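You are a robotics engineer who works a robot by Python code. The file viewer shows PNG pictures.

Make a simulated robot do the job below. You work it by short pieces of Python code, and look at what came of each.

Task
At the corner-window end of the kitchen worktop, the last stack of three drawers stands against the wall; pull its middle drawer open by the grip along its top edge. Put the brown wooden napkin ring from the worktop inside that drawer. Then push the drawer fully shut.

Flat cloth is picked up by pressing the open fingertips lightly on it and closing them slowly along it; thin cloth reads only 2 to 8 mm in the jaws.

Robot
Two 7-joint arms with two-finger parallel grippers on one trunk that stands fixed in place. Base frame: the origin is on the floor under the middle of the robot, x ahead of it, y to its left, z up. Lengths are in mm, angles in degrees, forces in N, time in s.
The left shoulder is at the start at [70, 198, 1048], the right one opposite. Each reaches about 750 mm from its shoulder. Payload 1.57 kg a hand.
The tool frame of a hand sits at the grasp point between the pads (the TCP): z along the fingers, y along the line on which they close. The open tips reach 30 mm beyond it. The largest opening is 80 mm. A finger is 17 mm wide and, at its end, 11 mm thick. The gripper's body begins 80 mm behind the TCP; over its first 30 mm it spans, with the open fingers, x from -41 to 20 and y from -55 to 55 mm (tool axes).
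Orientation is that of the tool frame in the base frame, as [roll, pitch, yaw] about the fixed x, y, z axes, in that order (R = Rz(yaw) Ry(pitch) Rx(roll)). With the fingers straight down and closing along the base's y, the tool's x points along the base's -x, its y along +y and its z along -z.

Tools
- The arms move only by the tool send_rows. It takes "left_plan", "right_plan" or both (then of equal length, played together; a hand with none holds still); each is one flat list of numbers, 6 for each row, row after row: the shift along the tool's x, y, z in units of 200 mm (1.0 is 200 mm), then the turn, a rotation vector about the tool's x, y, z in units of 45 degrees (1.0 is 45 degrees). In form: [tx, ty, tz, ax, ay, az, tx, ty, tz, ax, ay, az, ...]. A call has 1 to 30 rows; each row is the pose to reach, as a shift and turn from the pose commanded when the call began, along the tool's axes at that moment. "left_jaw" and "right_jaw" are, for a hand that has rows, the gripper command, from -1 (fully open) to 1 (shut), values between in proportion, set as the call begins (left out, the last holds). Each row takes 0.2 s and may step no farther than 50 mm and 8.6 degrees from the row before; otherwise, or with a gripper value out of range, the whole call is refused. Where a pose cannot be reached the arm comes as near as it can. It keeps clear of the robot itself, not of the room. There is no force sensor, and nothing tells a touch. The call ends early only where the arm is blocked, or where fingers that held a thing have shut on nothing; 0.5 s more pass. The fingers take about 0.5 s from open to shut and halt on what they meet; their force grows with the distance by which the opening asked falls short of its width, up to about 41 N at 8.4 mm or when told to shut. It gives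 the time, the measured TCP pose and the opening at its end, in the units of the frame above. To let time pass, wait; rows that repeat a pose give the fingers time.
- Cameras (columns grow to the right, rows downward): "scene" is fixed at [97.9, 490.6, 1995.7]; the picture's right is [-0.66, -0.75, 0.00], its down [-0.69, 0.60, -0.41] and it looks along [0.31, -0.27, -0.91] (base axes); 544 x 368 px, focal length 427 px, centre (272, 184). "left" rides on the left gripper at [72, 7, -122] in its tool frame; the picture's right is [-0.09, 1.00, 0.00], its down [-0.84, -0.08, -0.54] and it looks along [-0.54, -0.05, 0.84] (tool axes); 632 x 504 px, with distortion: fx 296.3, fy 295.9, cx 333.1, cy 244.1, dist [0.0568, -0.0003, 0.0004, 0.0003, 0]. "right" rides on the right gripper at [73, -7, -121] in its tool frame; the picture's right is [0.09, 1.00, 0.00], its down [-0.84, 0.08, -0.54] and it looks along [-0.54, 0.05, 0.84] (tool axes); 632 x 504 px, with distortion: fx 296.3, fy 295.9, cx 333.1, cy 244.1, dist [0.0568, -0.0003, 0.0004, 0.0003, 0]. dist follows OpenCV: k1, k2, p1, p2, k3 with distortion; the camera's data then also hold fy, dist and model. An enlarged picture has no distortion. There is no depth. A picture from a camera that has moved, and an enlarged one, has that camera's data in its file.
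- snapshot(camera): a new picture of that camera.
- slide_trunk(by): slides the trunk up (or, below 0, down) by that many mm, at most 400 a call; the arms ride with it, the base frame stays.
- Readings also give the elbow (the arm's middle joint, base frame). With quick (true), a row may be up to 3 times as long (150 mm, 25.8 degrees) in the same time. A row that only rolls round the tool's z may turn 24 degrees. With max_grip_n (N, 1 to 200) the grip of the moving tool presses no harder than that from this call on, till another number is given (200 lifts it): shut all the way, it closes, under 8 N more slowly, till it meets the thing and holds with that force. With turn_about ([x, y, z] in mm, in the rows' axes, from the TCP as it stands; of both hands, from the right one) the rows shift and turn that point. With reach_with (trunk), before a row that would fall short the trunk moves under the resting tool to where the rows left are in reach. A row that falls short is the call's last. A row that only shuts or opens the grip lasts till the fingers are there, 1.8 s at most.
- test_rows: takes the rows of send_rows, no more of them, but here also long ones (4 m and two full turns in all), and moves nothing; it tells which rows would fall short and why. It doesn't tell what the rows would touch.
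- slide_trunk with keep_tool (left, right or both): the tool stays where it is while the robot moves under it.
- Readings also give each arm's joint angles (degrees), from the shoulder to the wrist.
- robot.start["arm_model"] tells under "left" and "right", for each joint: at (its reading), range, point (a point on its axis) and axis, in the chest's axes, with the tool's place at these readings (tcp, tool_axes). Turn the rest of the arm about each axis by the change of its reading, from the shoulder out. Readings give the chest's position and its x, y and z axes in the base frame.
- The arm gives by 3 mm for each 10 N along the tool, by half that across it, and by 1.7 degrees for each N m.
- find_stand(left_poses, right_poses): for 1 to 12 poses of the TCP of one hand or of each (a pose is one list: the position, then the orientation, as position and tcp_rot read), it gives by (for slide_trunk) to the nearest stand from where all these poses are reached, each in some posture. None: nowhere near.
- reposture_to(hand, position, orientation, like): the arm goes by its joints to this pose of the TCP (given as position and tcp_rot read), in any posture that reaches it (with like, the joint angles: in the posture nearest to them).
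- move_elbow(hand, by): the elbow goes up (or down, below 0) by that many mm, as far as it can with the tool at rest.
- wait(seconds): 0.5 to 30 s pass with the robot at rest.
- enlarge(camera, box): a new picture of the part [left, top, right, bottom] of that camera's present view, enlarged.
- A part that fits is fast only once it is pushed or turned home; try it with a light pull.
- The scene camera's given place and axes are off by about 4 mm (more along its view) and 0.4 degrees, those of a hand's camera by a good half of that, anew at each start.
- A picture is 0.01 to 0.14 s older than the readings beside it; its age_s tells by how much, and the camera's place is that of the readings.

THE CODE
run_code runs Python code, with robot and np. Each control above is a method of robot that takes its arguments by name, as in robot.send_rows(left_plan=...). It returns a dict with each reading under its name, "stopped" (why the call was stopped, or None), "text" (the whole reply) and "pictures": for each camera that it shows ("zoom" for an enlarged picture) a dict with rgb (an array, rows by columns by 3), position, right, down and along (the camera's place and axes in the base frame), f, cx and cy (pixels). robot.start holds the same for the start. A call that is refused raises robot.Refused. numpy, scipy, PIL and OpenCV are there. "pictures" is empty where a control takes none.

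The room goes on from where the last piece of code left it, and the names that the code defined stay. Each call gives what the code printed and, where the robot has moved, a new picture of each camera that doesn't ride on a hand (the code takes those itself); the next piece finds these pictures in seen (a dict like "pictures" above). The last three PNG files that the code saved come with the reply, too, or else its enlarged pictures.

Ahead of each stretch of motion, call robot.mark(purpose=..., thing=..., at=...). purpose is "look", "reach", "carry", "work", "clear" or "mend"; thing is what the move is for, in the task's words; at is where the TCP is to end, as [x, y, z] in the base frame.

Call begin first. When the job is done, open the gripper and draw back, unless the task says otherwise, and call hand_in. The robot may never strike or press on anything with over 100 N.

Request:
begin()

```text
The code runs in /workdir/runs/start0.
t: 0.0
left_position: [259.0, 293.6, 1145.2]
left_tcp_rot: [-180.0, 0.0, -179.9]
left_gripper_width: 80.0
left_joint angles: [25.7, 132.8, 7.1, 97.6, -41.9, 115.2, -168.6]
left_elbow: [19.3, 381.2, 1215.1]
right_position: [386.9, 56.7, 1160.7]
right_tcp_rot: [180.0, -0.1, 180.0]
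right_gripper_width: 79.9
right_joint angles: [139.9, -5.1, -110.8, 37.6, -39.6, 115.1, -135.1]
right_elbow: [236.1, -150.0, 1232.7]
trunk travel left (down, up): [-622.0, 318.0]
chest position: [1.0, 2.4, 1048.9]
chest axes: [[1.0, 0.0, -0.0017], [0.0, 1.0, -0.0013], [0.0017, 0.0013, 1.0]]
at 0 s; pictures: scene
```

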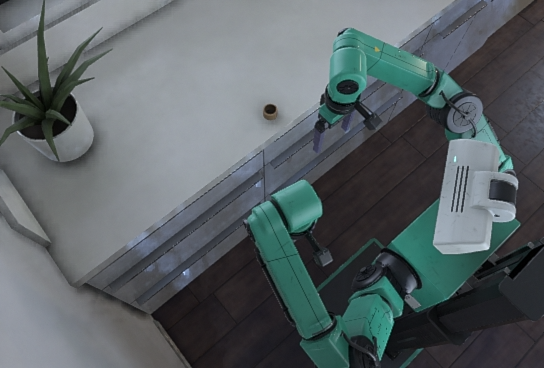

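```python
import numpy as np, json
from PIL import Image
s=robot.start
print({k:v for k,v in s.items() if k not in('pictures',)})
p=s['pictures']['scene']
print({k:v for k,v in p.items() if k!='rgb'})
Image.fromarray(p['rgb']).resize((1632,1104),Image.LANCZOS).save('scene.png')
for c in ('left','right'):
    r=robot.snapshot(camera=c)
    q=r['pictures'][c]
    print({k:v for k,v in q.items() if k!='rgb'})
    Image.fromarray(q['rgb']).resize((1264,1008),Image.LANCZOS).save(c+'.png')
```

```text
{'stopped': None, 'text': 't: 0.0\nleft_position: [259.0, 293.6, 1145.2]\nleft_tcp_rot: [-180.0, 0.0, -179.9]\nleft_gripper_width: 80.0\nleft_joint angles: [25.7, 132.8, 7.1, 97.6, -41.9, 115.2, -168.6]\nleft_elbow: [19.3, 381.2, 1215.1]\nright_position: [386.9, 56.7, 1160.7]\nright_tcp_rot: [180.0, -0.1, 180.0]\nright_gripper_width: 79.9\nright_joint angles: [139.9, -5.1, -110.8, 37.6, -39.6, 115.1, -135.1]\nright_elbow: [236.1, -150.0, 1232.7]\ntrunk travel left (down, up): [-622.0, 318.0]\nchest position: [1.0, 2.4, 1048.9]\nchest axes: [[1.0, 0.0, -0.0017], [0.0, 1.0, -0.0013], [0.0017, 0.0013, 1.0]]', 't': 0.0, 'left_position': [259.0, 293.6, 1145.2], 'left_tcp_rot': [-180.0, 0.0, -179.9], 'left_gripper_width': 80.0, 'left_joint angles': [25.7, 132.8, 7.1, 97.6, -41.9, 115.2, -168.6], 'left_elbow': [19.3, 381.2, 1215.1], 'right_position': [386.9, 56.7, 1160.7], 'right_tcp_rot': [180.0, -0.1, 180.0], 'right_gripper_width': 79.9, 'right_joint angles': [139.9, -5.1, -110.8, 37.6, -39.6, 115.1, -135.1], 'right_elbow': [236.1, -150.0, 1232.7], 'trunk travel left (down, up)': [-622.0, 318.0], 'chest position': [1.0, 2.4, 1048.9], 'chest axes': [[1.0, 0.0, -0.0017], [0.0, 1.0, -0.0013], [0.0017, 0.0013, 1.0]], 'arm_model': {'left': {'at': [25.71, 132.81, 7.08, 97.57, -41.86, 115.22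, -168.62], 'range': [[-66.0, 170.0], [-23.0, 147.0], [-147.0, 147.0], [2.0, 144.0], [-164.0, 164.0], [-115.0, 115.0], [-172.0, 172.0]], 'point': [[68.2, 132.2, 0.6], [68.2, 197.0, 0.7], [46.0, 251.9, 46.6], [18.0, 377.7, 168.0], [93.8, 381.2, 225.9], [254.2, 289.9, 308.7], [254.3, 290.1, 253.7]], 'axis': [[0.0, -1.0, -0.0013], [0.9003, -0.0006, 0.4353], [0.2958, -0.7328, -0.6128], [0.4279, 0.6752, -0.6009], [-0.8856, 0.1803, -0.4281], [0.1981, 0.9802, 0.003], [-0.0027, -0.0025, 1.0]], 'slides': [False, False, False, False, False, False, False], 'tcp': [254.7, 290.5, 98.7], 'tool_axes': [[-1.0, 0.0007, -0.0027], [0.0007, 1.0, 0.0025], [0.0027, 0.0025, -1.0]]}, 'right': {'at': [139.92, -5.14, -110.82, 37.6, -39.61, 115.11, -135.08], 'range': [[-66.0, 170.0], [-23.0, 147.0], [-147.0, 147.0], [2.0, 144.0], [-164.0, 164.0], [-115.0, 115.0], [-172.0, 172.0]], 'point': [[68.2, -134.9, 0.2], [68.2, -199.7, 0.2], [116.2, -193.1, 57.4], [234.2, -151.7, 182.8], [298.7, -112.5, 241.1], [382.3, 52.0, 323.9], [382.4, 52.1, 268.9]], 'axis': [[0.0, -1.0, -0.0013], [0.7662, 0.0008, -0.6426], [0.64, 0.0885, 0.7633], [-0.7367, 0.3532, 0.5767], [0.6404, 0.6384, 0.4271], [-0.7061, 0.7082, 0.0002], [0.002, 0.0023, -1.0]], 'slides': [False, False, False, False, False, False, False], 'tcp': [382.7, 52.5, 113.9], 'tool_axes': [[-1.0, 0.0, -0.002], [0.0, 1.0, 0.0023], [0.002, 0.0023, -1.0]]}}}
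{'position': array([  97.9,  490.6, 1995.7]), 'right': array([-0.6569, -0.754 ,  0.    ]), 'down': array([-0.6879,  0.5993, -0.4094]), 'along': array([ 0.3087, -0.2689, -0.9124]), 'f': 427.1, 'cx': 272.0, 'cy': 184.0, 'age_s': 0.028}
{'position': array([ 186.6,  299.9, 1266.6]), 'right': array([0.0931, 0.9957, 0.0012]), 'down': array([ 0.8366, -0.0789,  0.542 ]), 'along': array([ 0.5397, -0.0495, -0.8404]), 'f': 296.3, 'cx': 333.1, 'cy': 244.1, 'fy': 295.9, 'dist': array([ 0.0568, -0.0003,  0.0004,  0.0003,  0.    ]), 'model': 'radial', 'age_s': 0.048}
{'position': array([ 313.7,   47.9, 1283.2]), 'right': array([-9.340e-02,  9.957e-01, -9.000e-04]), 'down': array([0.8371, 0.0789, 0.5414]), 'along': array([ 0.5391,  0.0498, -0.8407]), 'f': 296.3, 'cx': 333.1, 'cy': 244.1, 'fy': 295.9, 'dist': array([ 0.0568, -0.0003,  0.0004,  0.0003,  0.    ]), 'model': 'radial', 'age_s': 0.037}
at 0 s; pictures: scene.png, left.png, right.png
```

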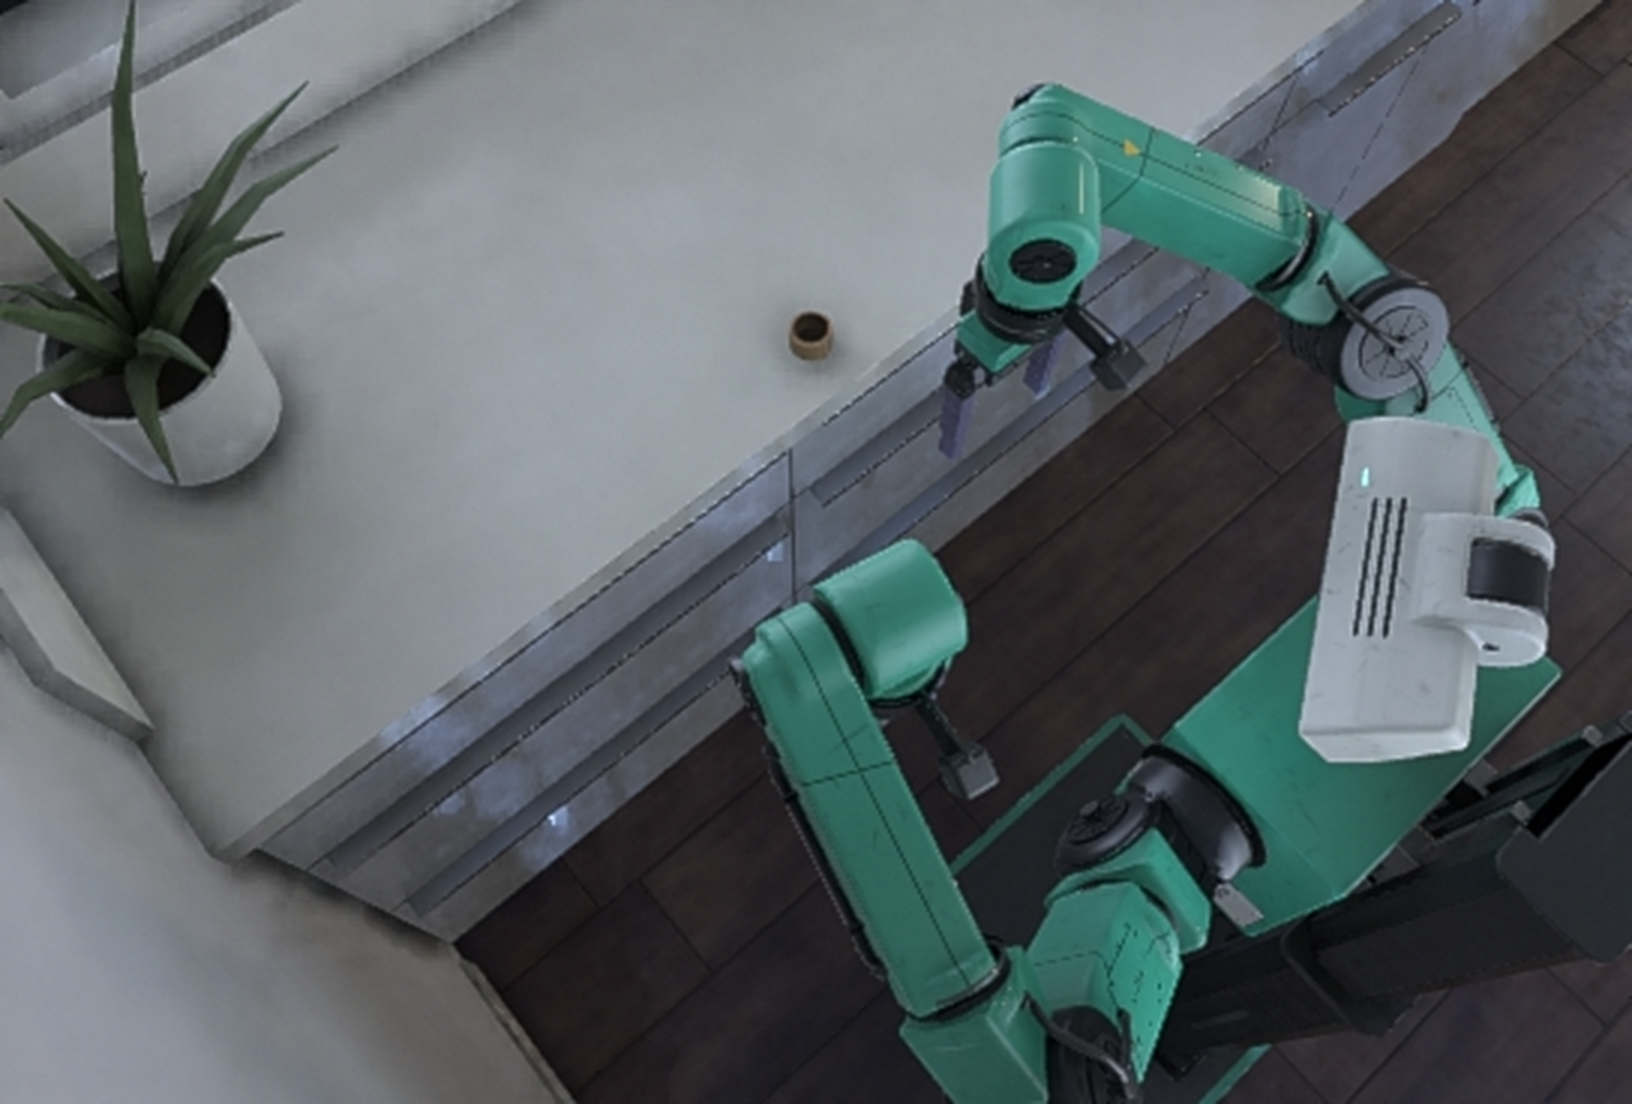

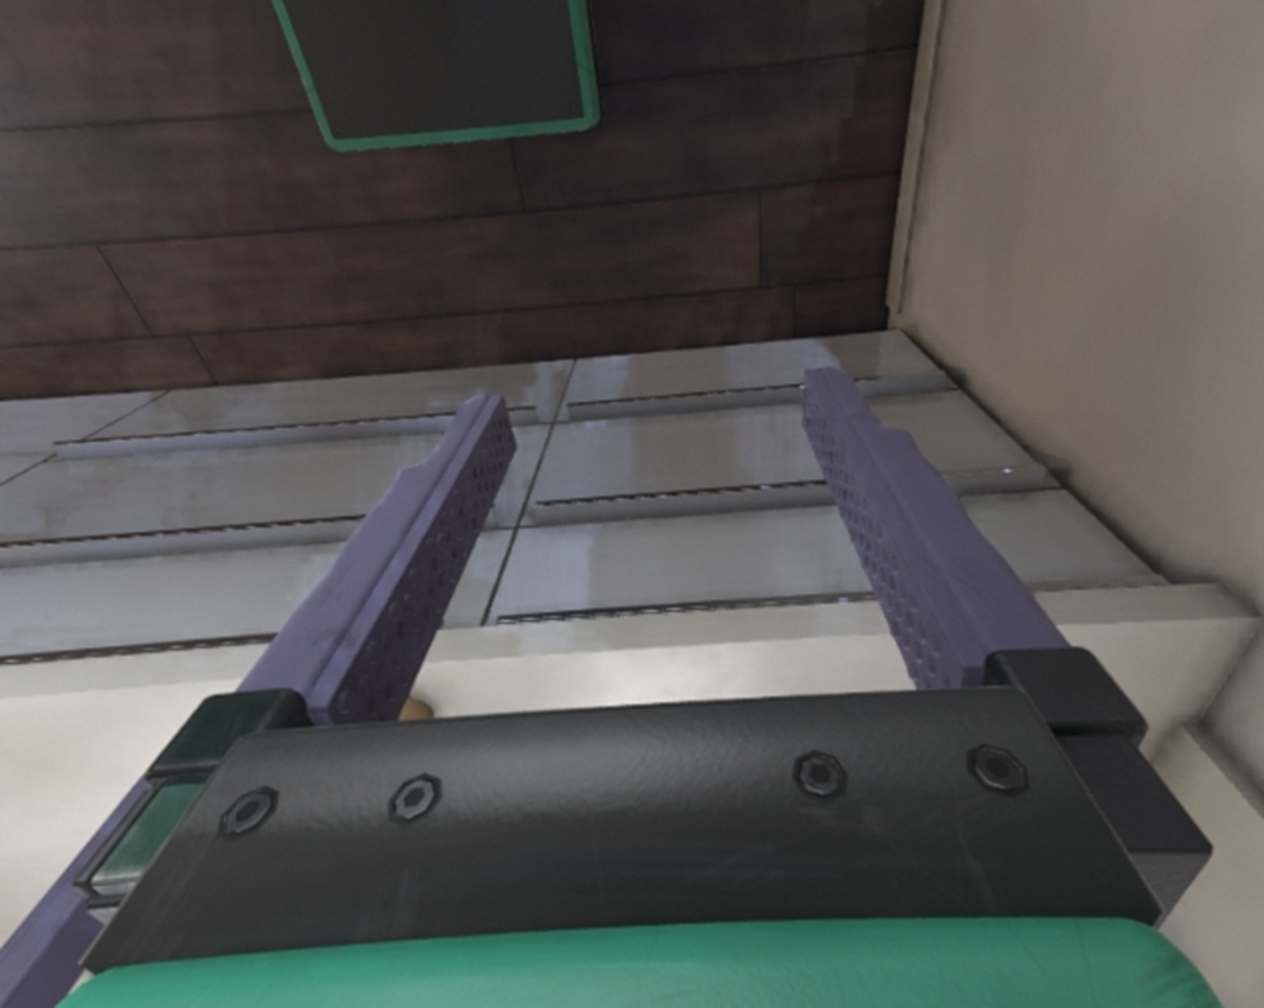

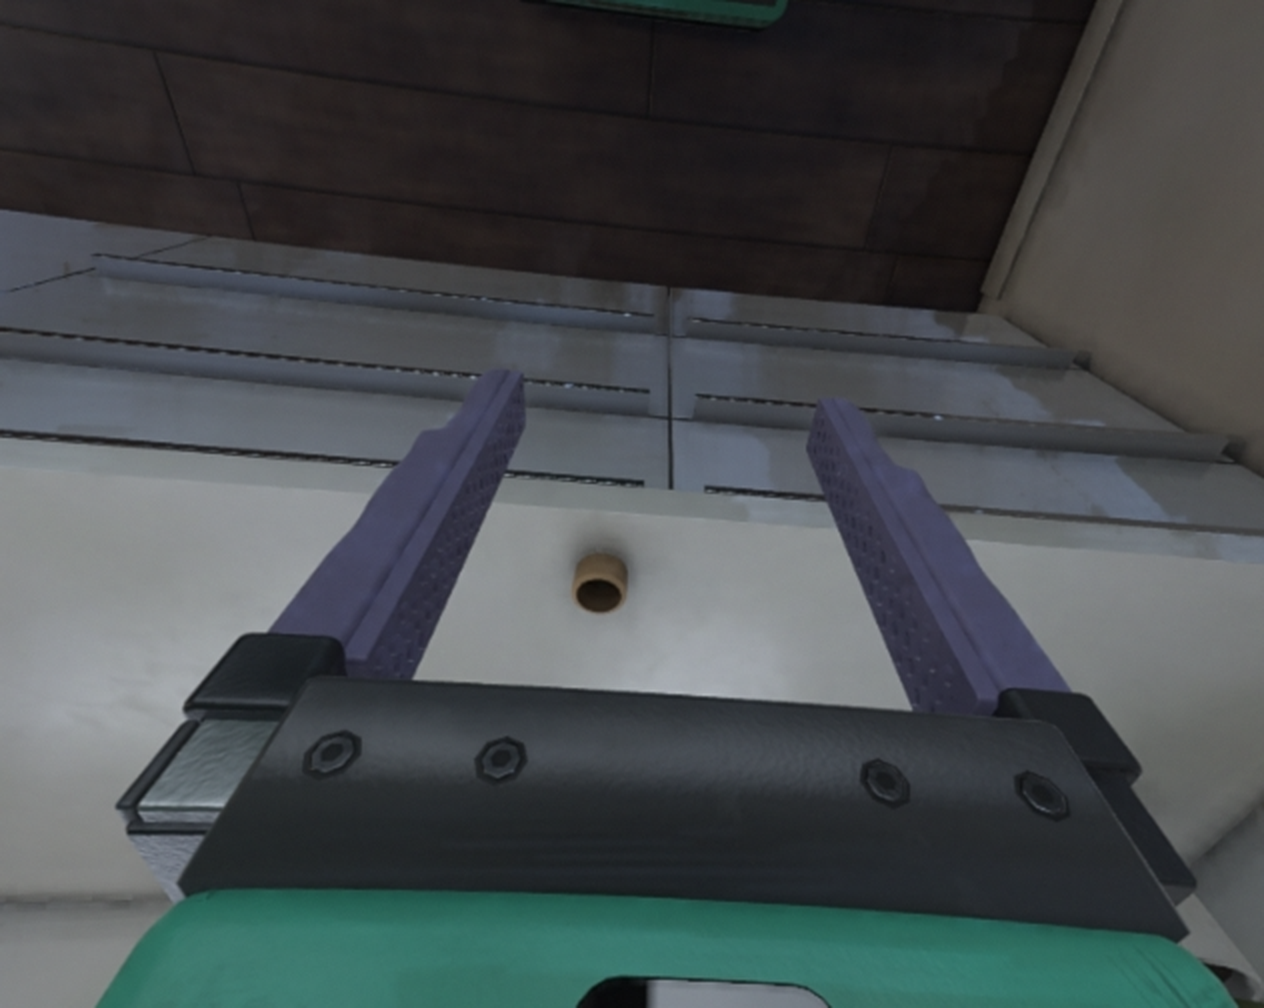

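```python
import cv2
from scipy.spatial.transform import Rotation as Rot
P0={'scene':robot.start['pictures']['scene']}
for c in ('left','right'):
    P0[c]=robot.snapshot(camera=c)['pictures'][c]
def ray(p,u,v):
    if 'dist' in p and p.get('dist') is not None:
        K=np.array([[p['f'],0,p['cx']],[0,p['fy'],p['cy']],[0,0,1]])
        x,y=cv2.undistortPoints(np.array([[[u,v]]],float),K,np.array(p['dist'],float))[0,0]
    else:
        x=(u-p['cx'])/p['f'];y=(v-p['cy'])/p.get('fy',p['f'])
    d=np.array(p['along'])+x*np.array(p['right'])+y*np.array(p['down'])
    return np.array(p['position'],float),d/np.linalg.norm(d)
def proj(p,X):
    d=np.array(X,float)-p['position']
    z=d@p['along'];x=d@p['right']/z;y=d@p['down']/z
    if 'dist' in p and p.get('dist') is not None:
        k1,k2,p1,p2,k3=p['dist'];r2=x*x+y*y
        s=1+k1*r2+k2*r2*r2
        x,y=x*s+2*p1*x*y+p2*(r2+2*x*x),y*s+p1*(r2+2*y*y)+2*p2*x*y
    return np.array([p['cx']+p['f']*x,p['cy']+p.get('fy',p['f'])*y])
def tri(*obs):
    A=np.zeros((3,3));b=np.zeros(3);rs=[]
    for p,u,v in obs:
        o,d=ray(p,u,v);M=np.eye(3)-np.outer(d,d);A+=M;b+=M@o;rs.append((o,M))
    X=np.linalg.solve(A,b)
    return X.round(1),[round(float(np.linalg.norm(M@(X-o))),1) for o,M in rs]
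def onplane(p,u,v,ax,val):
    o,d=ray(p,u,v);return (o+d*(val-o[ax])/d[ax]).round(1)
def zoom(cam,box,name=None):
    q=robot.enlarge(camera=cam,box=box)['pictures']['zoom']
    if name: Image.fromarray(q['rgb']).save(name)
    print(q['rgb'].shape,{k:v for k,v in q.items() if k!='rgb'})
    return q
Z1=zoom('scene',[220,90,330,200],'z1.png')
Z2=zoom('left',[220,160,360,330],'z2.png')
Z3=zoom('right',[270,130,410,320],'z3.png')
```

```text
(368, 544, 3) {'position': array([  97.9,  490.6, 1995.7]), 'right': array([-0.6569, -0.754 ,  0.    ]), 'down': array([-0.6879,  0.5993, -0.4094]), 'along': array([ 0.3087, -0.2689, -0.9124]), 'f': 1429.0, 'cx': 262.0, 'cy': 314.5, 'age_s': 0.028}
(504, 632, 3) {'position': array([ 186.6,  299.9, 1266.6]), 'right': array([0.0931, 0.9957, 0.0012]), 'down': array([ 0.8366, -0.0789,  0.542 ]), 'along': array([ 0.5397, -0.0495, -0.8404]), 'f': 882.2, 'cx': 443.0, 'cy': 249.6, 'age_s': 0.048}
(504, 632, 3) {'position': array([ 313.7,   47.9, 1283.2]), 'right': array([-9.340e-02,  9.957e-01, -9.000e-04]), 'down': array([0.8371, 0.0789, 0.5414]), 'along': array([ 0.5391,  0.0498, -0.8407]), 'f': 790.5, 'cx': 297.7, 'cy': 302.3, 'age_s': 0.037}
at 0 s; pictures: z1.png, z2.png, z3.png
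```

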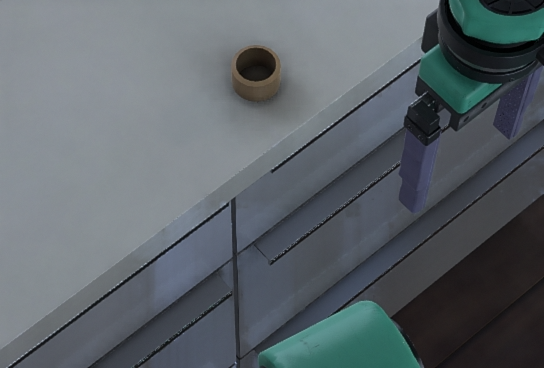

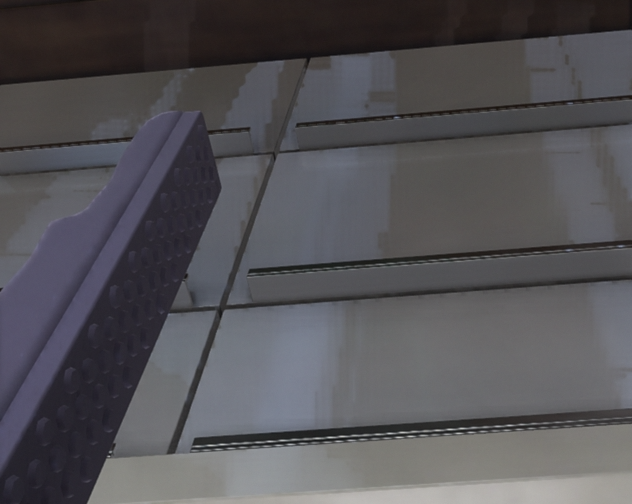

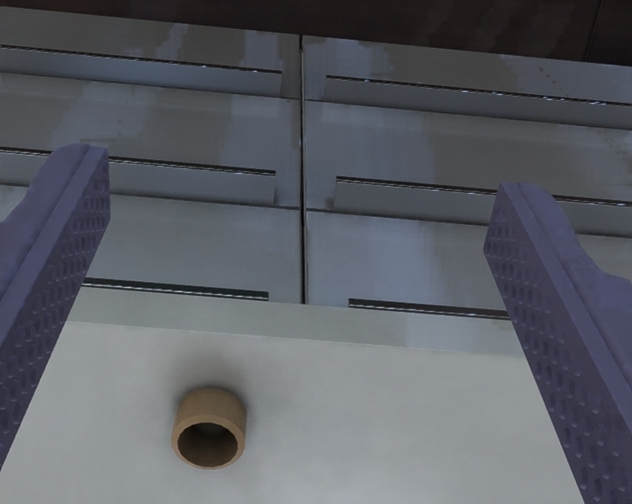

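```python
def zoom2(cam,box,name,gain=1.0,sc=2):
    q=robot.enlarge(camera=cam,box=box)['pictures']['zoom']
    im=np.clip(q['rgb'].astype(float)*gain,0,255).astype(np.uint8)
    Image.fromarray(im).resize((im.shape[1]*sc,im.shape[0]*sc),Image.LANCZOS).save(name)
    q=dict(q); q['f']*=sc; q['cx']=(q['cx']+0.5)*sc-0.5; q['cy']=(q['cy']+0.5)*sc-0.5
    return q
Z1=zoom2('scene',[240,140,300,185],'z1.png',1.6)
Z2=zoom2('left',[245,225,315,285],'z2.png',1.6)
Z3=zoom2('right',[305,175,375,231],'z3.png',1.8)
```

```text
at 0 s; pictures: z1.png, z2.png, z3.png
```

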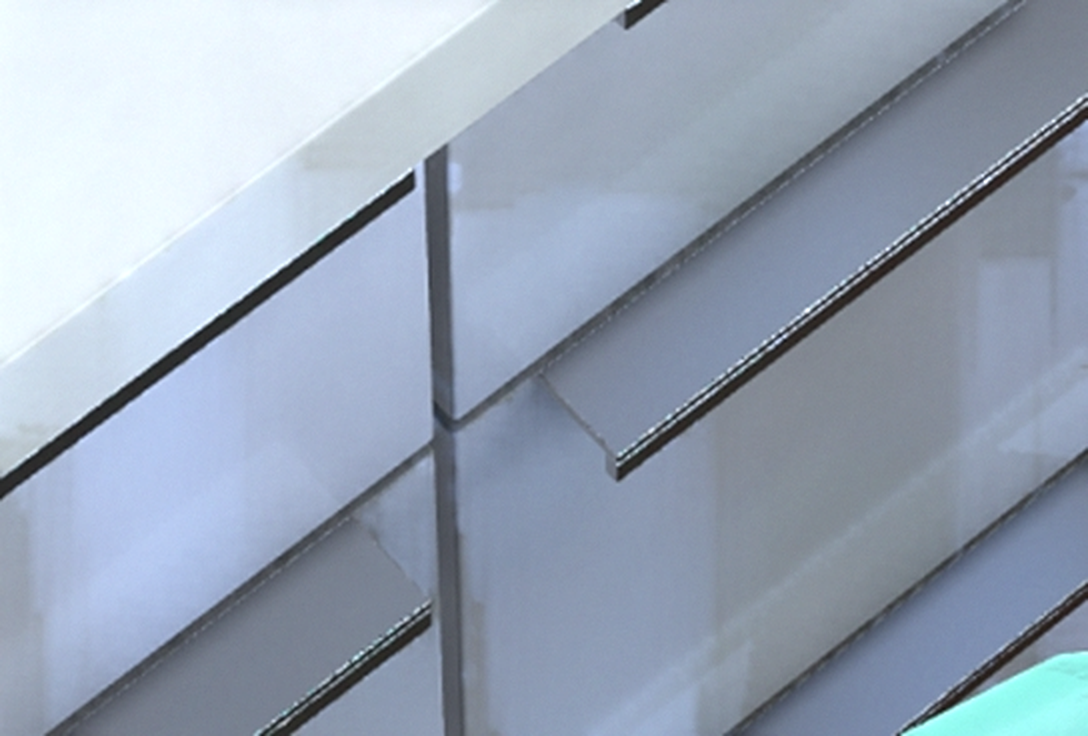

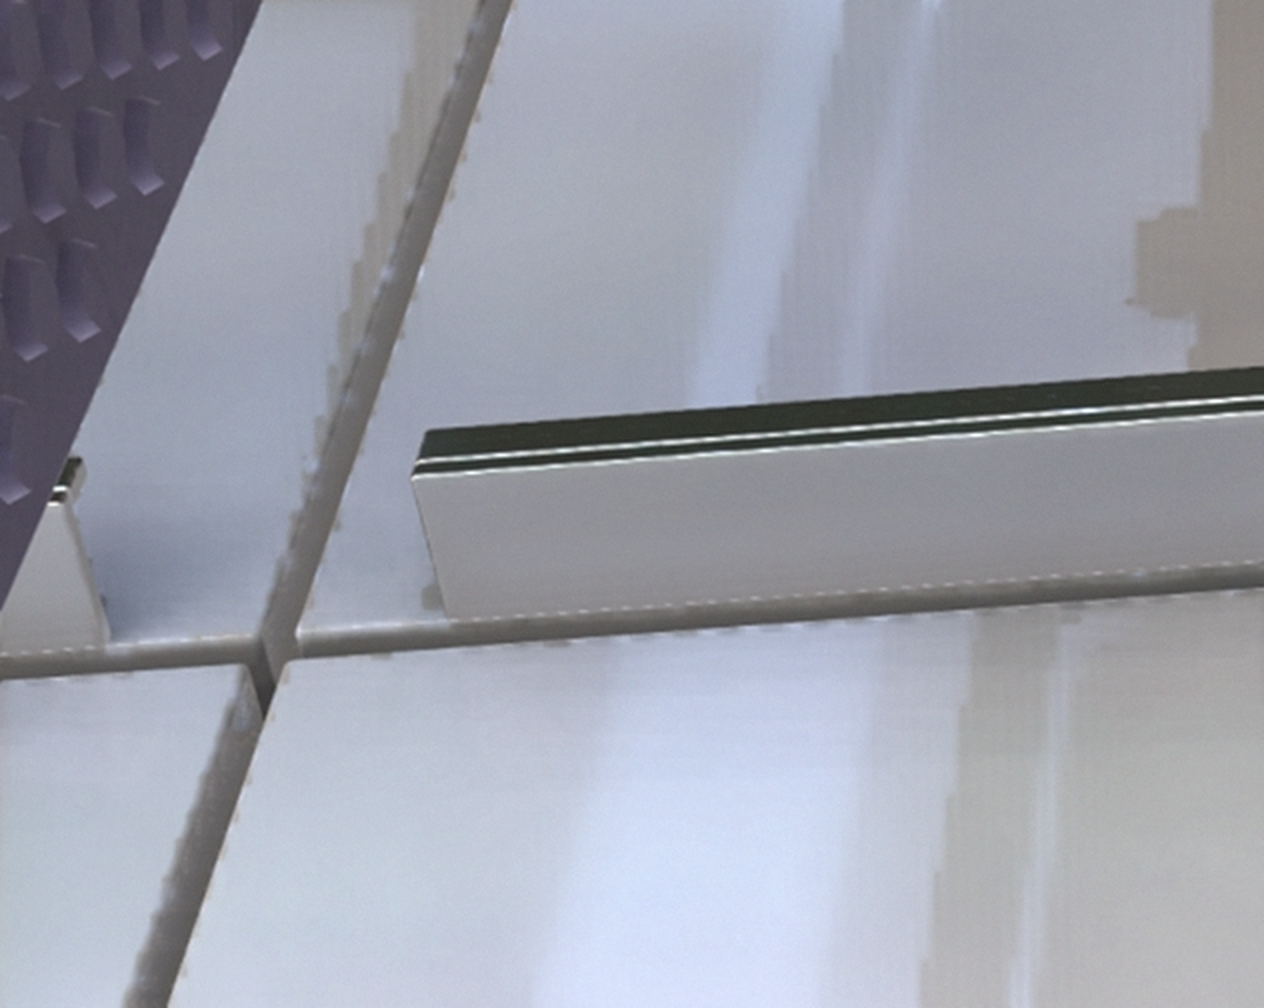

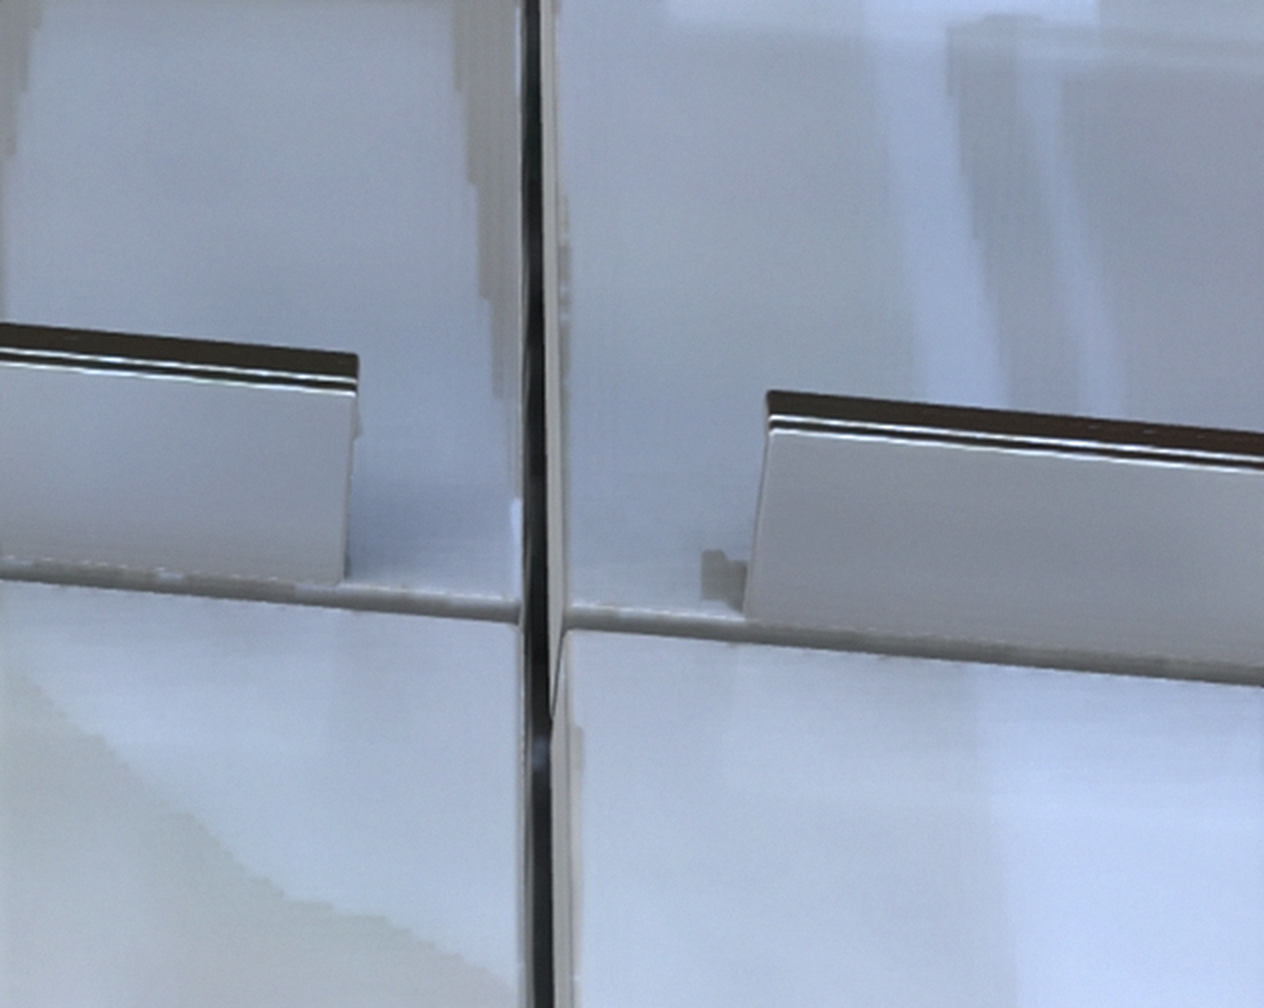

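```python
print('cross',tri((Z1,445,425),(Z2,272,650),(Z3,541,618)))
print('cross LR',tri((Z2,272,650),(Z3,541,618)))
print('target grip front top',tri((Z2,413,479),(Z3,769,430)))
print('target grip front bot',tri((Z2,427,430),(Z3,768,391)))
print('target grip root',tri((Z2,447,618),(Z3,745,618)))
print('nb grip front top',tri((Z1,615,457),(Z2,69,503),(Z3,356,393)), tri((Z2,69,503),(Z3,356,393)))
print('nb grip front bot',tri((Z1,619,481),(Z2,84,458),(Z3,358,354)))
print('nb grip root',tri((Z1,541,374),(Z2,106,645),(Z3,343,583)))
Z4=zoom2('scene',[70,260,160,320],'z1.png',1.8)
Z5=zoom2('left',[490,210,560,266],'z2.png',1.8)
Z6=zoom2('right',[562,190,632,246],'z3.png',2.2)
```

```text
cross (array([611.4,  77.3, 673.3]), [3.6, 3.7, 2.2])
cross LR (array([605.8,  78.3, 679.3]), [1.9, 1.9])
target grip front top (array([579.9, 104. , 675.5]), [1.6, 1.6])
target grip front bot (array([579.4, 104.2, 664.1]), [1.9, 1.9])
target grip root (array([605. , 103.9, 675.8]), [2.0, 2.0])
nb grip front top (array([584.9,  52.5, 668.5]), [2.9, 3.4, 1.5]) (array([580.2,  53.1, 674.3]), [1.7, 1.7])
nb grip front bot (array([583.8,  52.4, 658.5]), [2.8, 3.3, 1.4])
nb grip root (array([609.1,  52.6, 671.3]), [2.7, 3.6, 1.7])
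at 0 s; pictures: z1.png, z2.png, z3.png
```

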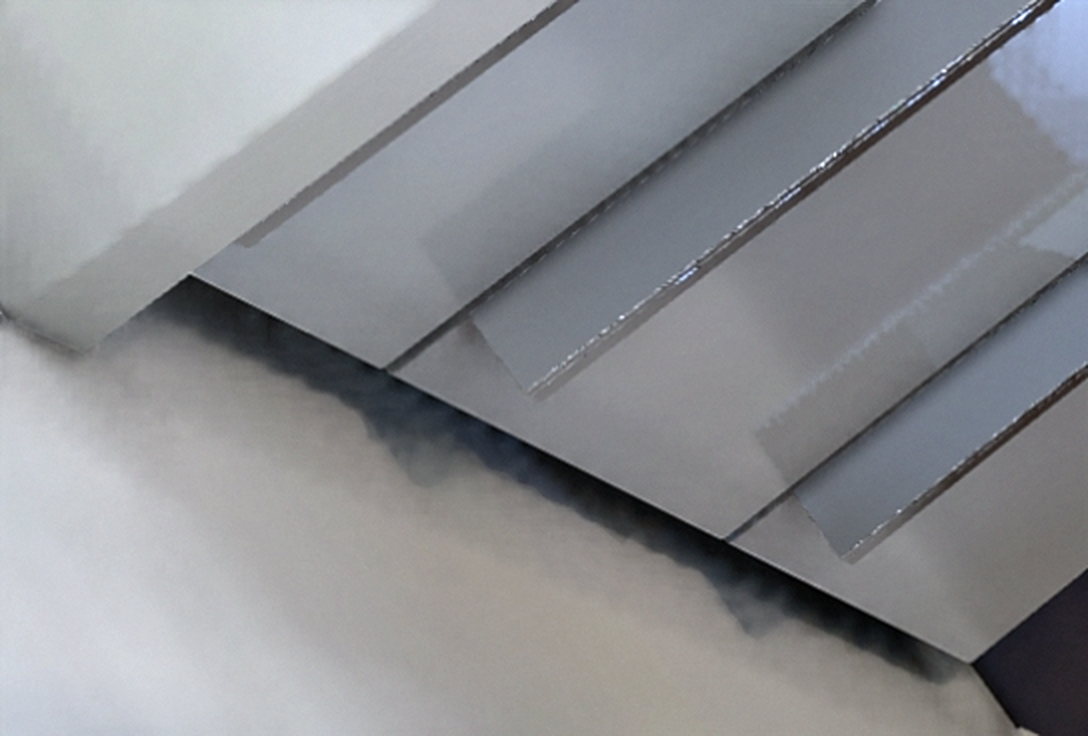

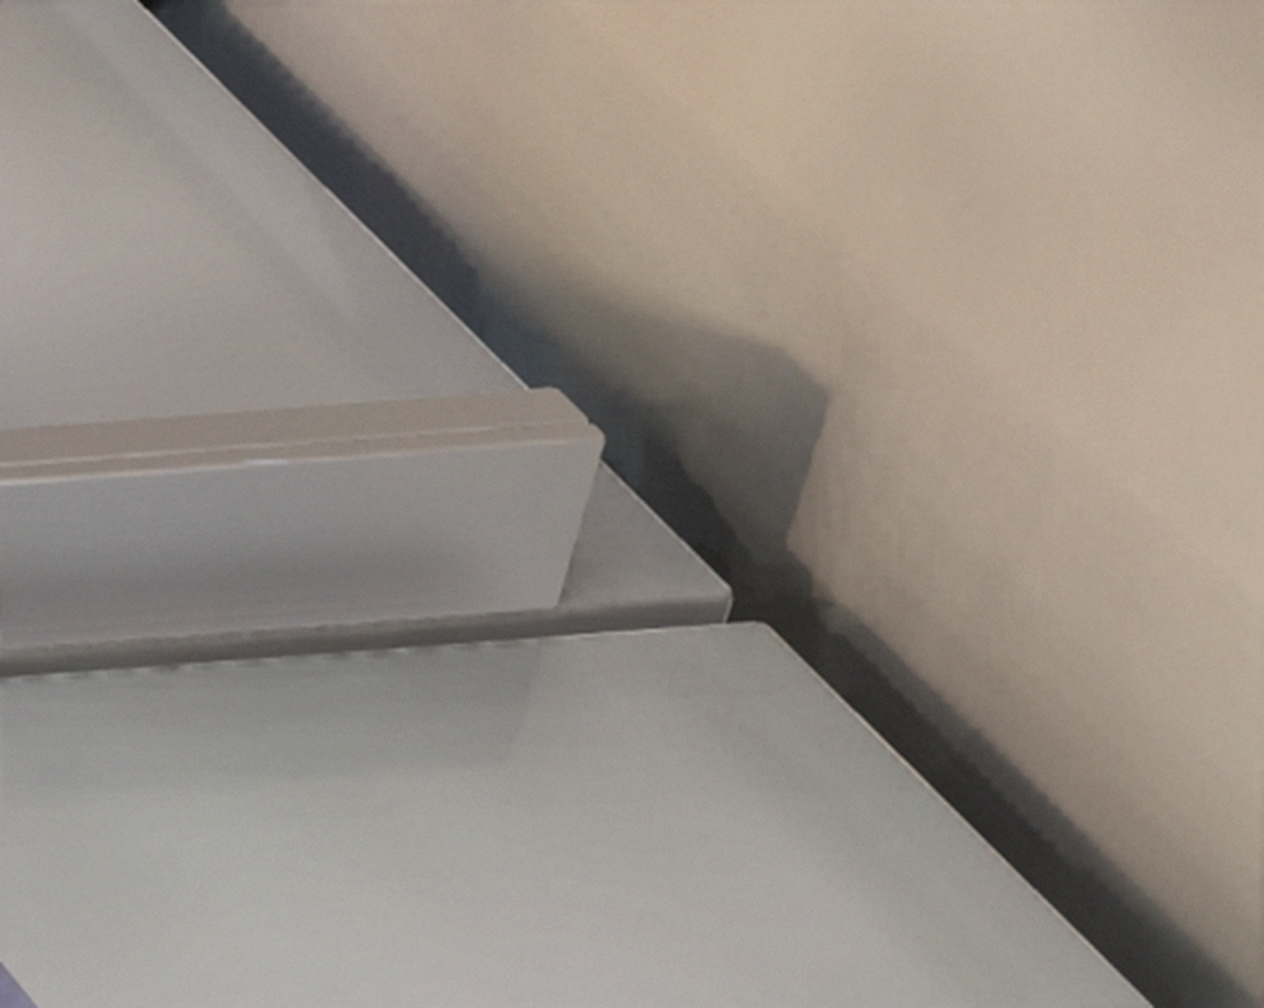

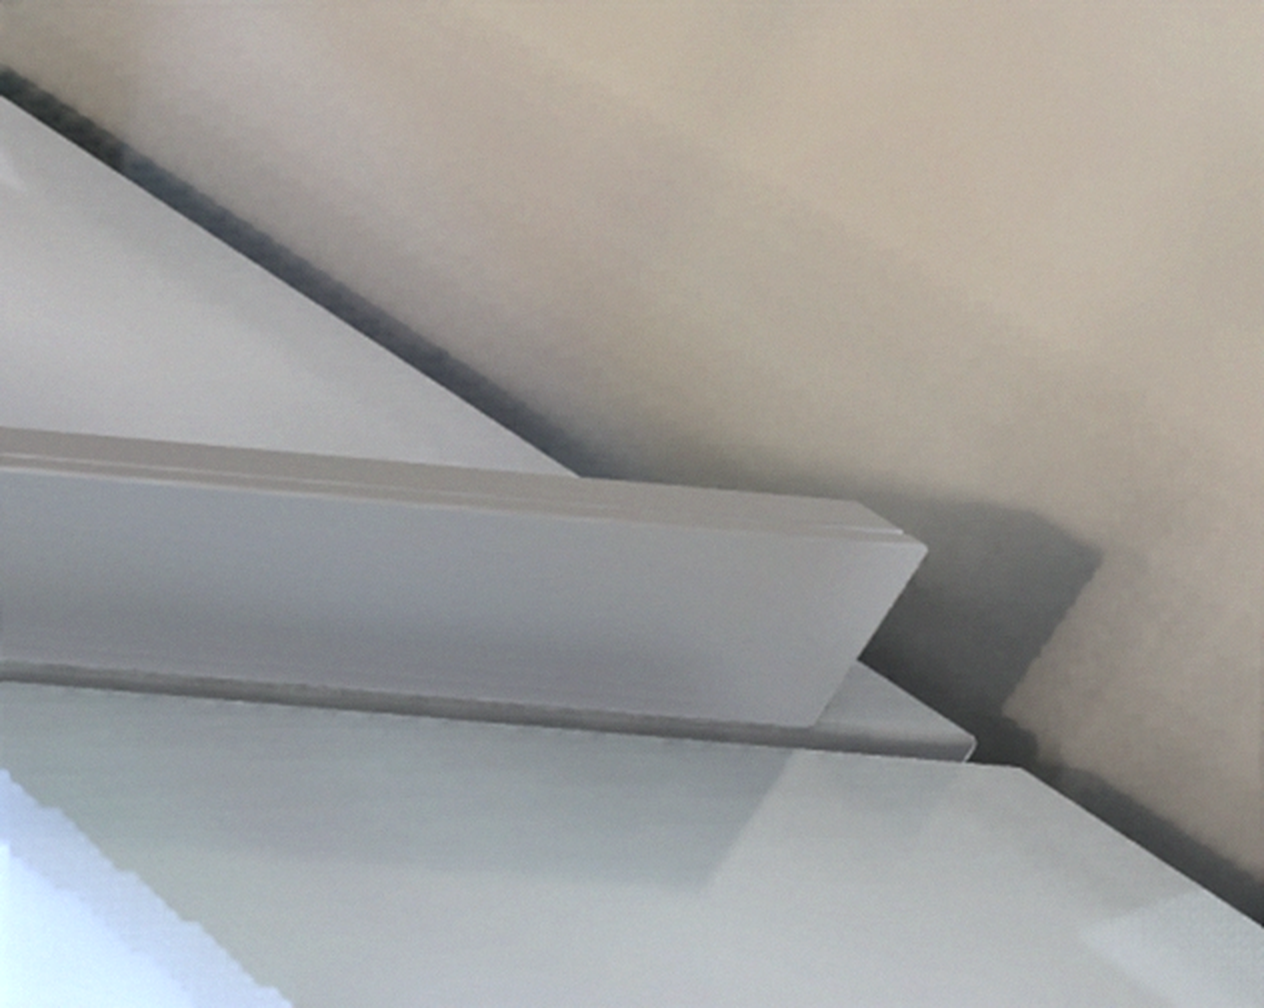

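```python
print('far front top',tri((Z4,529,391),(Z5,604,439),(Z6,927,548)),tri((Z5,604,439),(Z6,927,548)))
print('far front bot',tri((Z4,541,401),(Z5,556,388),(Z6,857,501)))
print('far root',tri((Z4,470,313),(Z5,556,606),(Z6,815,725)))
print('far corner',tri((Z4,390,371),(Z5,732,595),(Z6,974,738)))
Z7=zoom2('scene',[240,90,300,131],'z1.png',1.2)
Z8=zoom2('right',[255,235,355,315],'z2.png',1.2)
Z9=zoom2('left',[180,290,280,370],'z3.png',1.0)
```

```text
far front top (array([586.1, 702. , 671.2]), [5.0, 2.6, 2.9]) (array([581.1, 698.3, 675.1]), [0.6, 0.6])
far front bot (array([586.5, 703. , 658.1]), [5.3, 2.8, 3.2])
far root (array([612.3, 702.8, 670.7]), [5.3, 2.9, 3.3])
far corner (array([613.4, 726.1, 669.4]), [5.6, 2.6, 3.6])
at 0 s; pictures: z1.png, z2.png, z3.png
```

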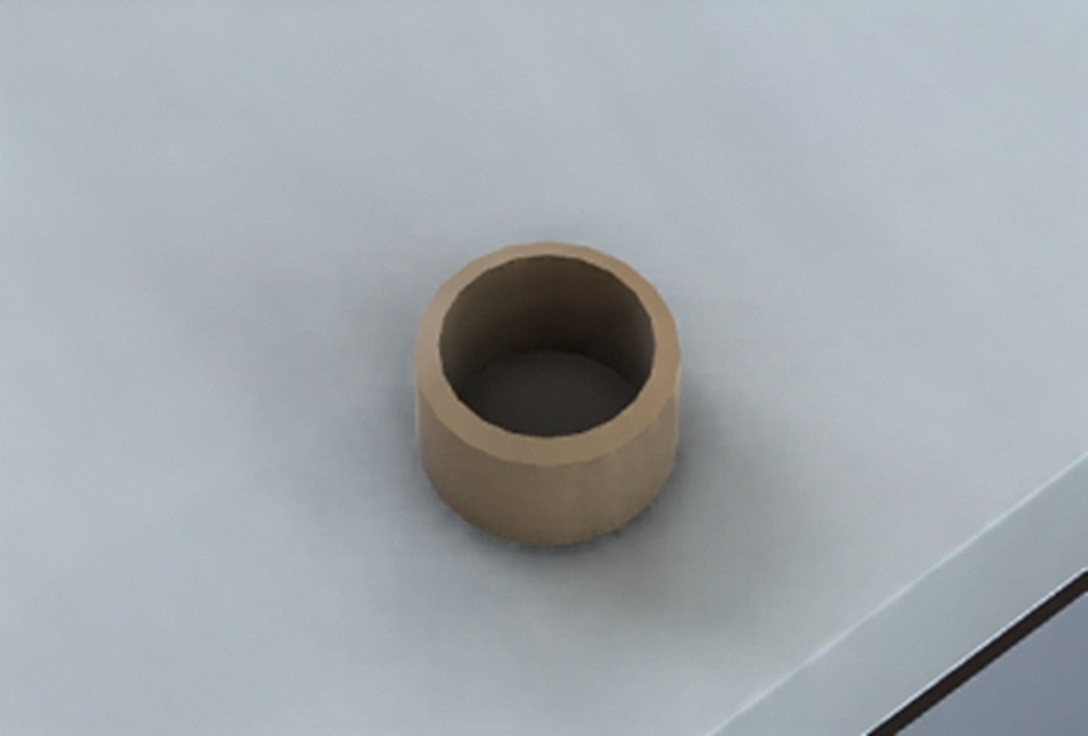

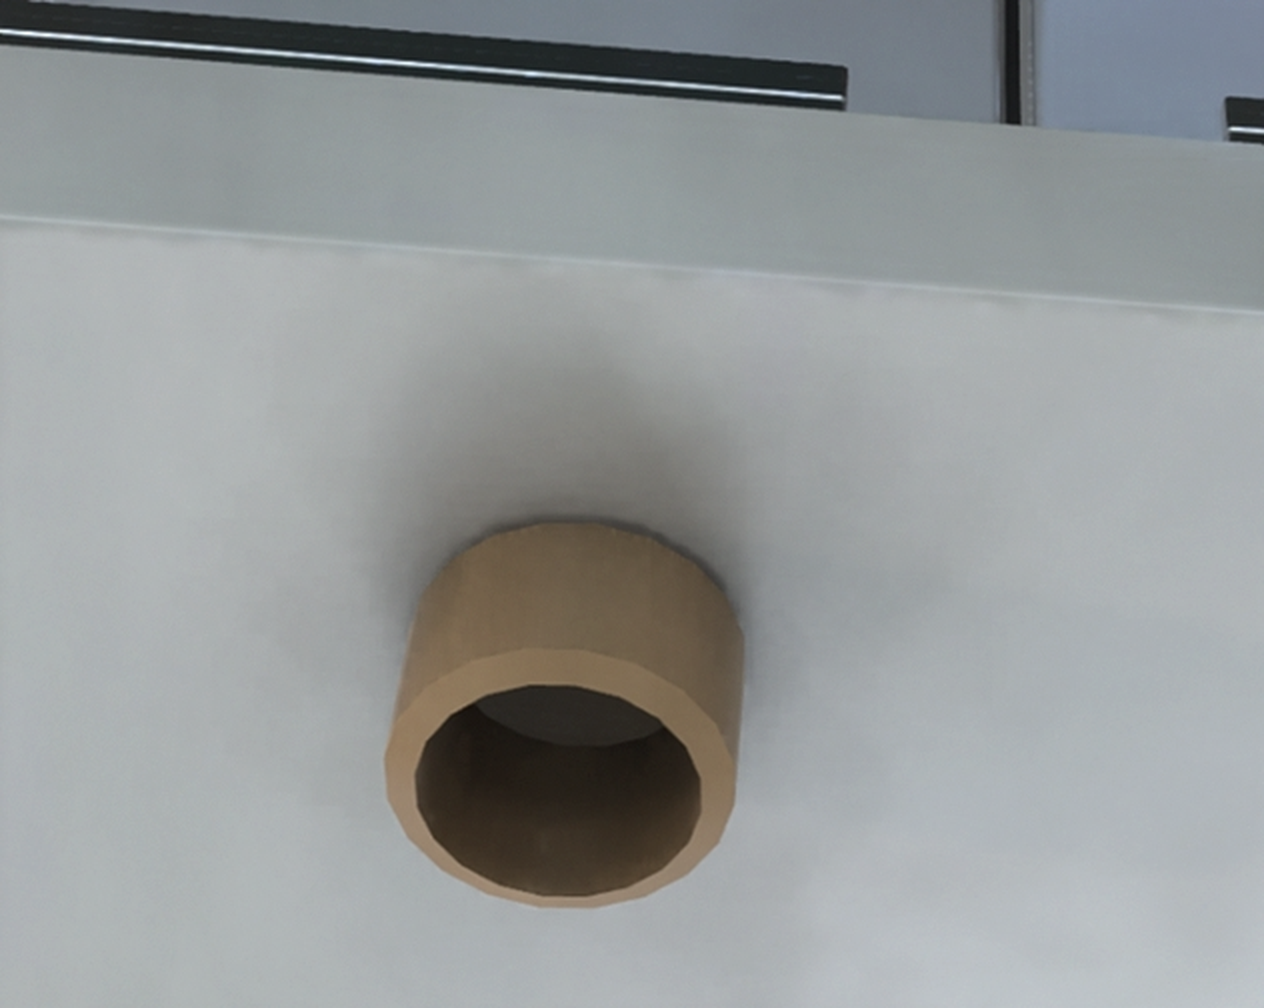

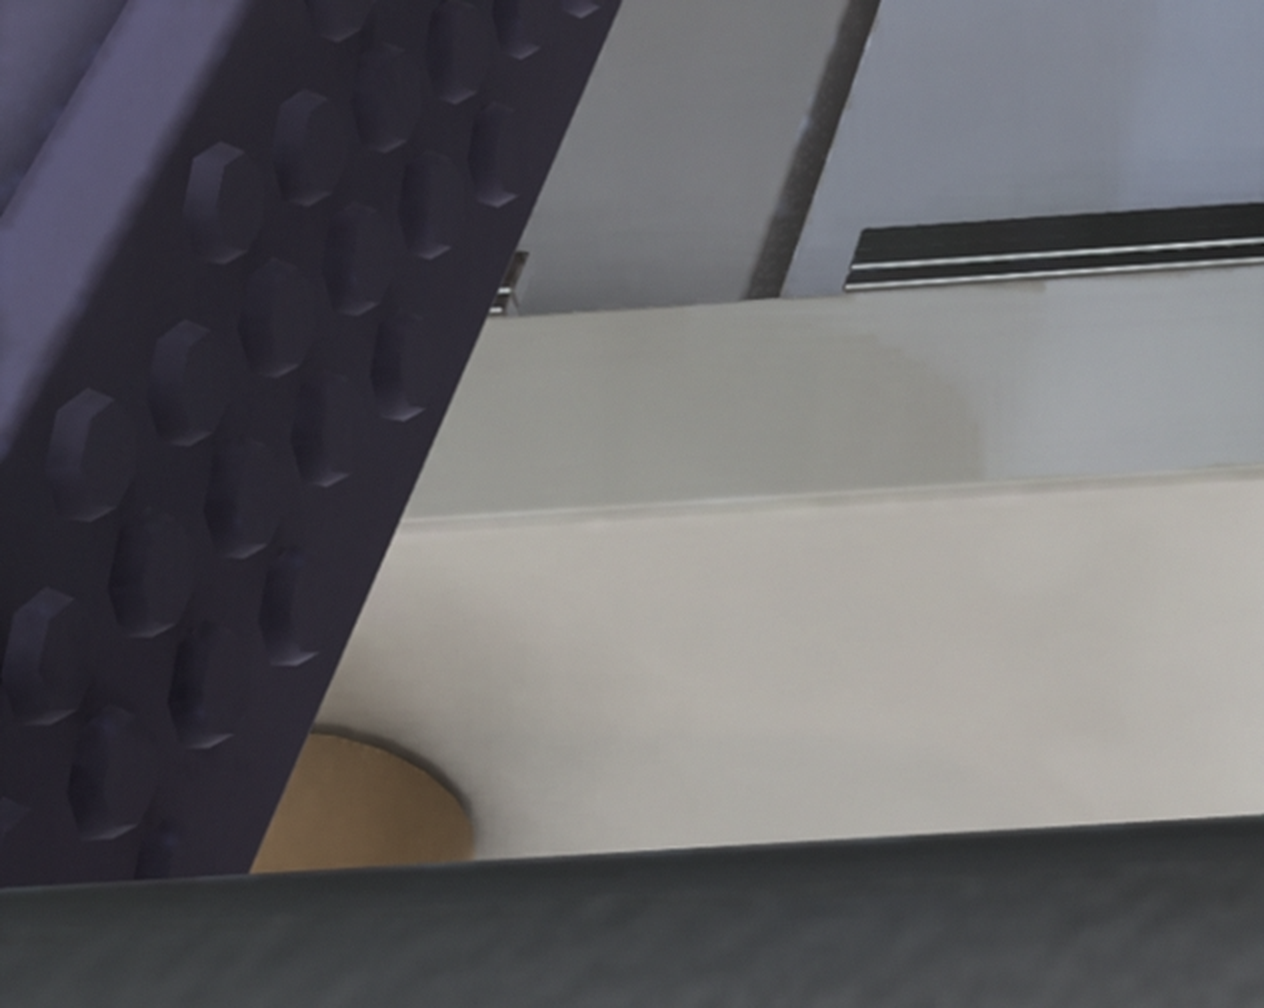

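```python
T,e=tri((Z7,547,346),(Z8,558,790));print('ring top',T,e)
for z in (T[2],):
    print(onplane(Z8,385,775,2,z-2),onplane(Z8,736,790,2,z-2),onplane(Z8,416,785,2,z),onplane(Z8,701,795,2,z))
# top grip
print('topgrip end',tri((Z8,1226,97),(Z9,862,229)))
print('topgrip nb end',tri((Z8,847,67),(Z9,529,252)))
for x in (575,580,585):
    print(x,'worktop edge top/bot',onplane(Z8,600,262,0,x),onplane(Z8,600,92,0,x),onplane(Z9,800,497,0,x),onplane(Z9,800,297,0,x),onplane(Z7,900,595,0,x))
print('ring bottom',onplane(Z8,580,521,0,T[0]-21),onplane(Z8,565,650,0,T[0]-21),onplane(Z8,580,745,0,T[0]+17))
# lower drawers
L=P0['left'];R=P0['right']
print('cross2',tri((L,554/2,422/2),(R,668/2,335/2)),'bottom',tri((L,576/2,358/2),(R,668/2,287/2)))
print(onplane(L,554/2,422/2,0,606),onplane(L,576/2,358/2,0,606))
print('base corner',onplane(L,335/2,152/2,2,200),onplane(L,598/2,128/2,2,200),tri((L,596/2,126/2),(R,778/2,25/2),(P0['scene'],1122/3,715/3)))
print('wall floor',onplane(L,890/2,300/2,2,0),onplane(L,925/2,10/2,2,0))
```

```text
ring top [641.7  24.3 936.1] [0.7, 0.7]
[642.4   2.9 934.1] [640.8  46.8 934.1] [641.9   7.1 936.1] [640.2  42.5 936.1]
topgrip end (array([578.8, 104.4, 857.8]), [1.6, 1.6])
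topgrip nb end (array([578.9,  53.3, 857.6]), [1.6, 1.6])
575 worktop edge top/bot [575.   25.6 915. ] [575.   22.3 877.4] [575.  108.7 911. ] [575.   99.  872.8] [575.    5.5 921.7]
580 worktop edge top/bot [580.   25.2 908. ] [580.   21.9 869.7] [580.  106.2 906.4] [580.   96.4 867.7] [5.800e+02 4.000e-01 9.104e+02]
585 worktop edge top/bot [585.   24.8 900.9] [585.   21.4 861.9] [585.  103.8 901.9] [585.   93.8 862.7] [585.   -4.7 899.1]
ring bottom [620.7  24.2 908.1] [620.7  24.6 933. ] [658.7  25.6 908.5]
cross2 (array([607.7,  76.8, 385.3]), [1.8, 1.8]) bottom (array([608.5,  76.9,  92.3]), [3.2, 3.2])
[606.   76.1 385.1] [606.   75.3  90.7]
base corner [ 213.8 -210.3  200. ] [214.1 194.7 200. ] (array([214.4, 146.9, 901.7]), [117.1, 79.3, 86.5])
wall floor [577.6 734.1   0. ] [116.8 730.3   0. ]
at 0 s; pictures: none, as the robot has not moved
```

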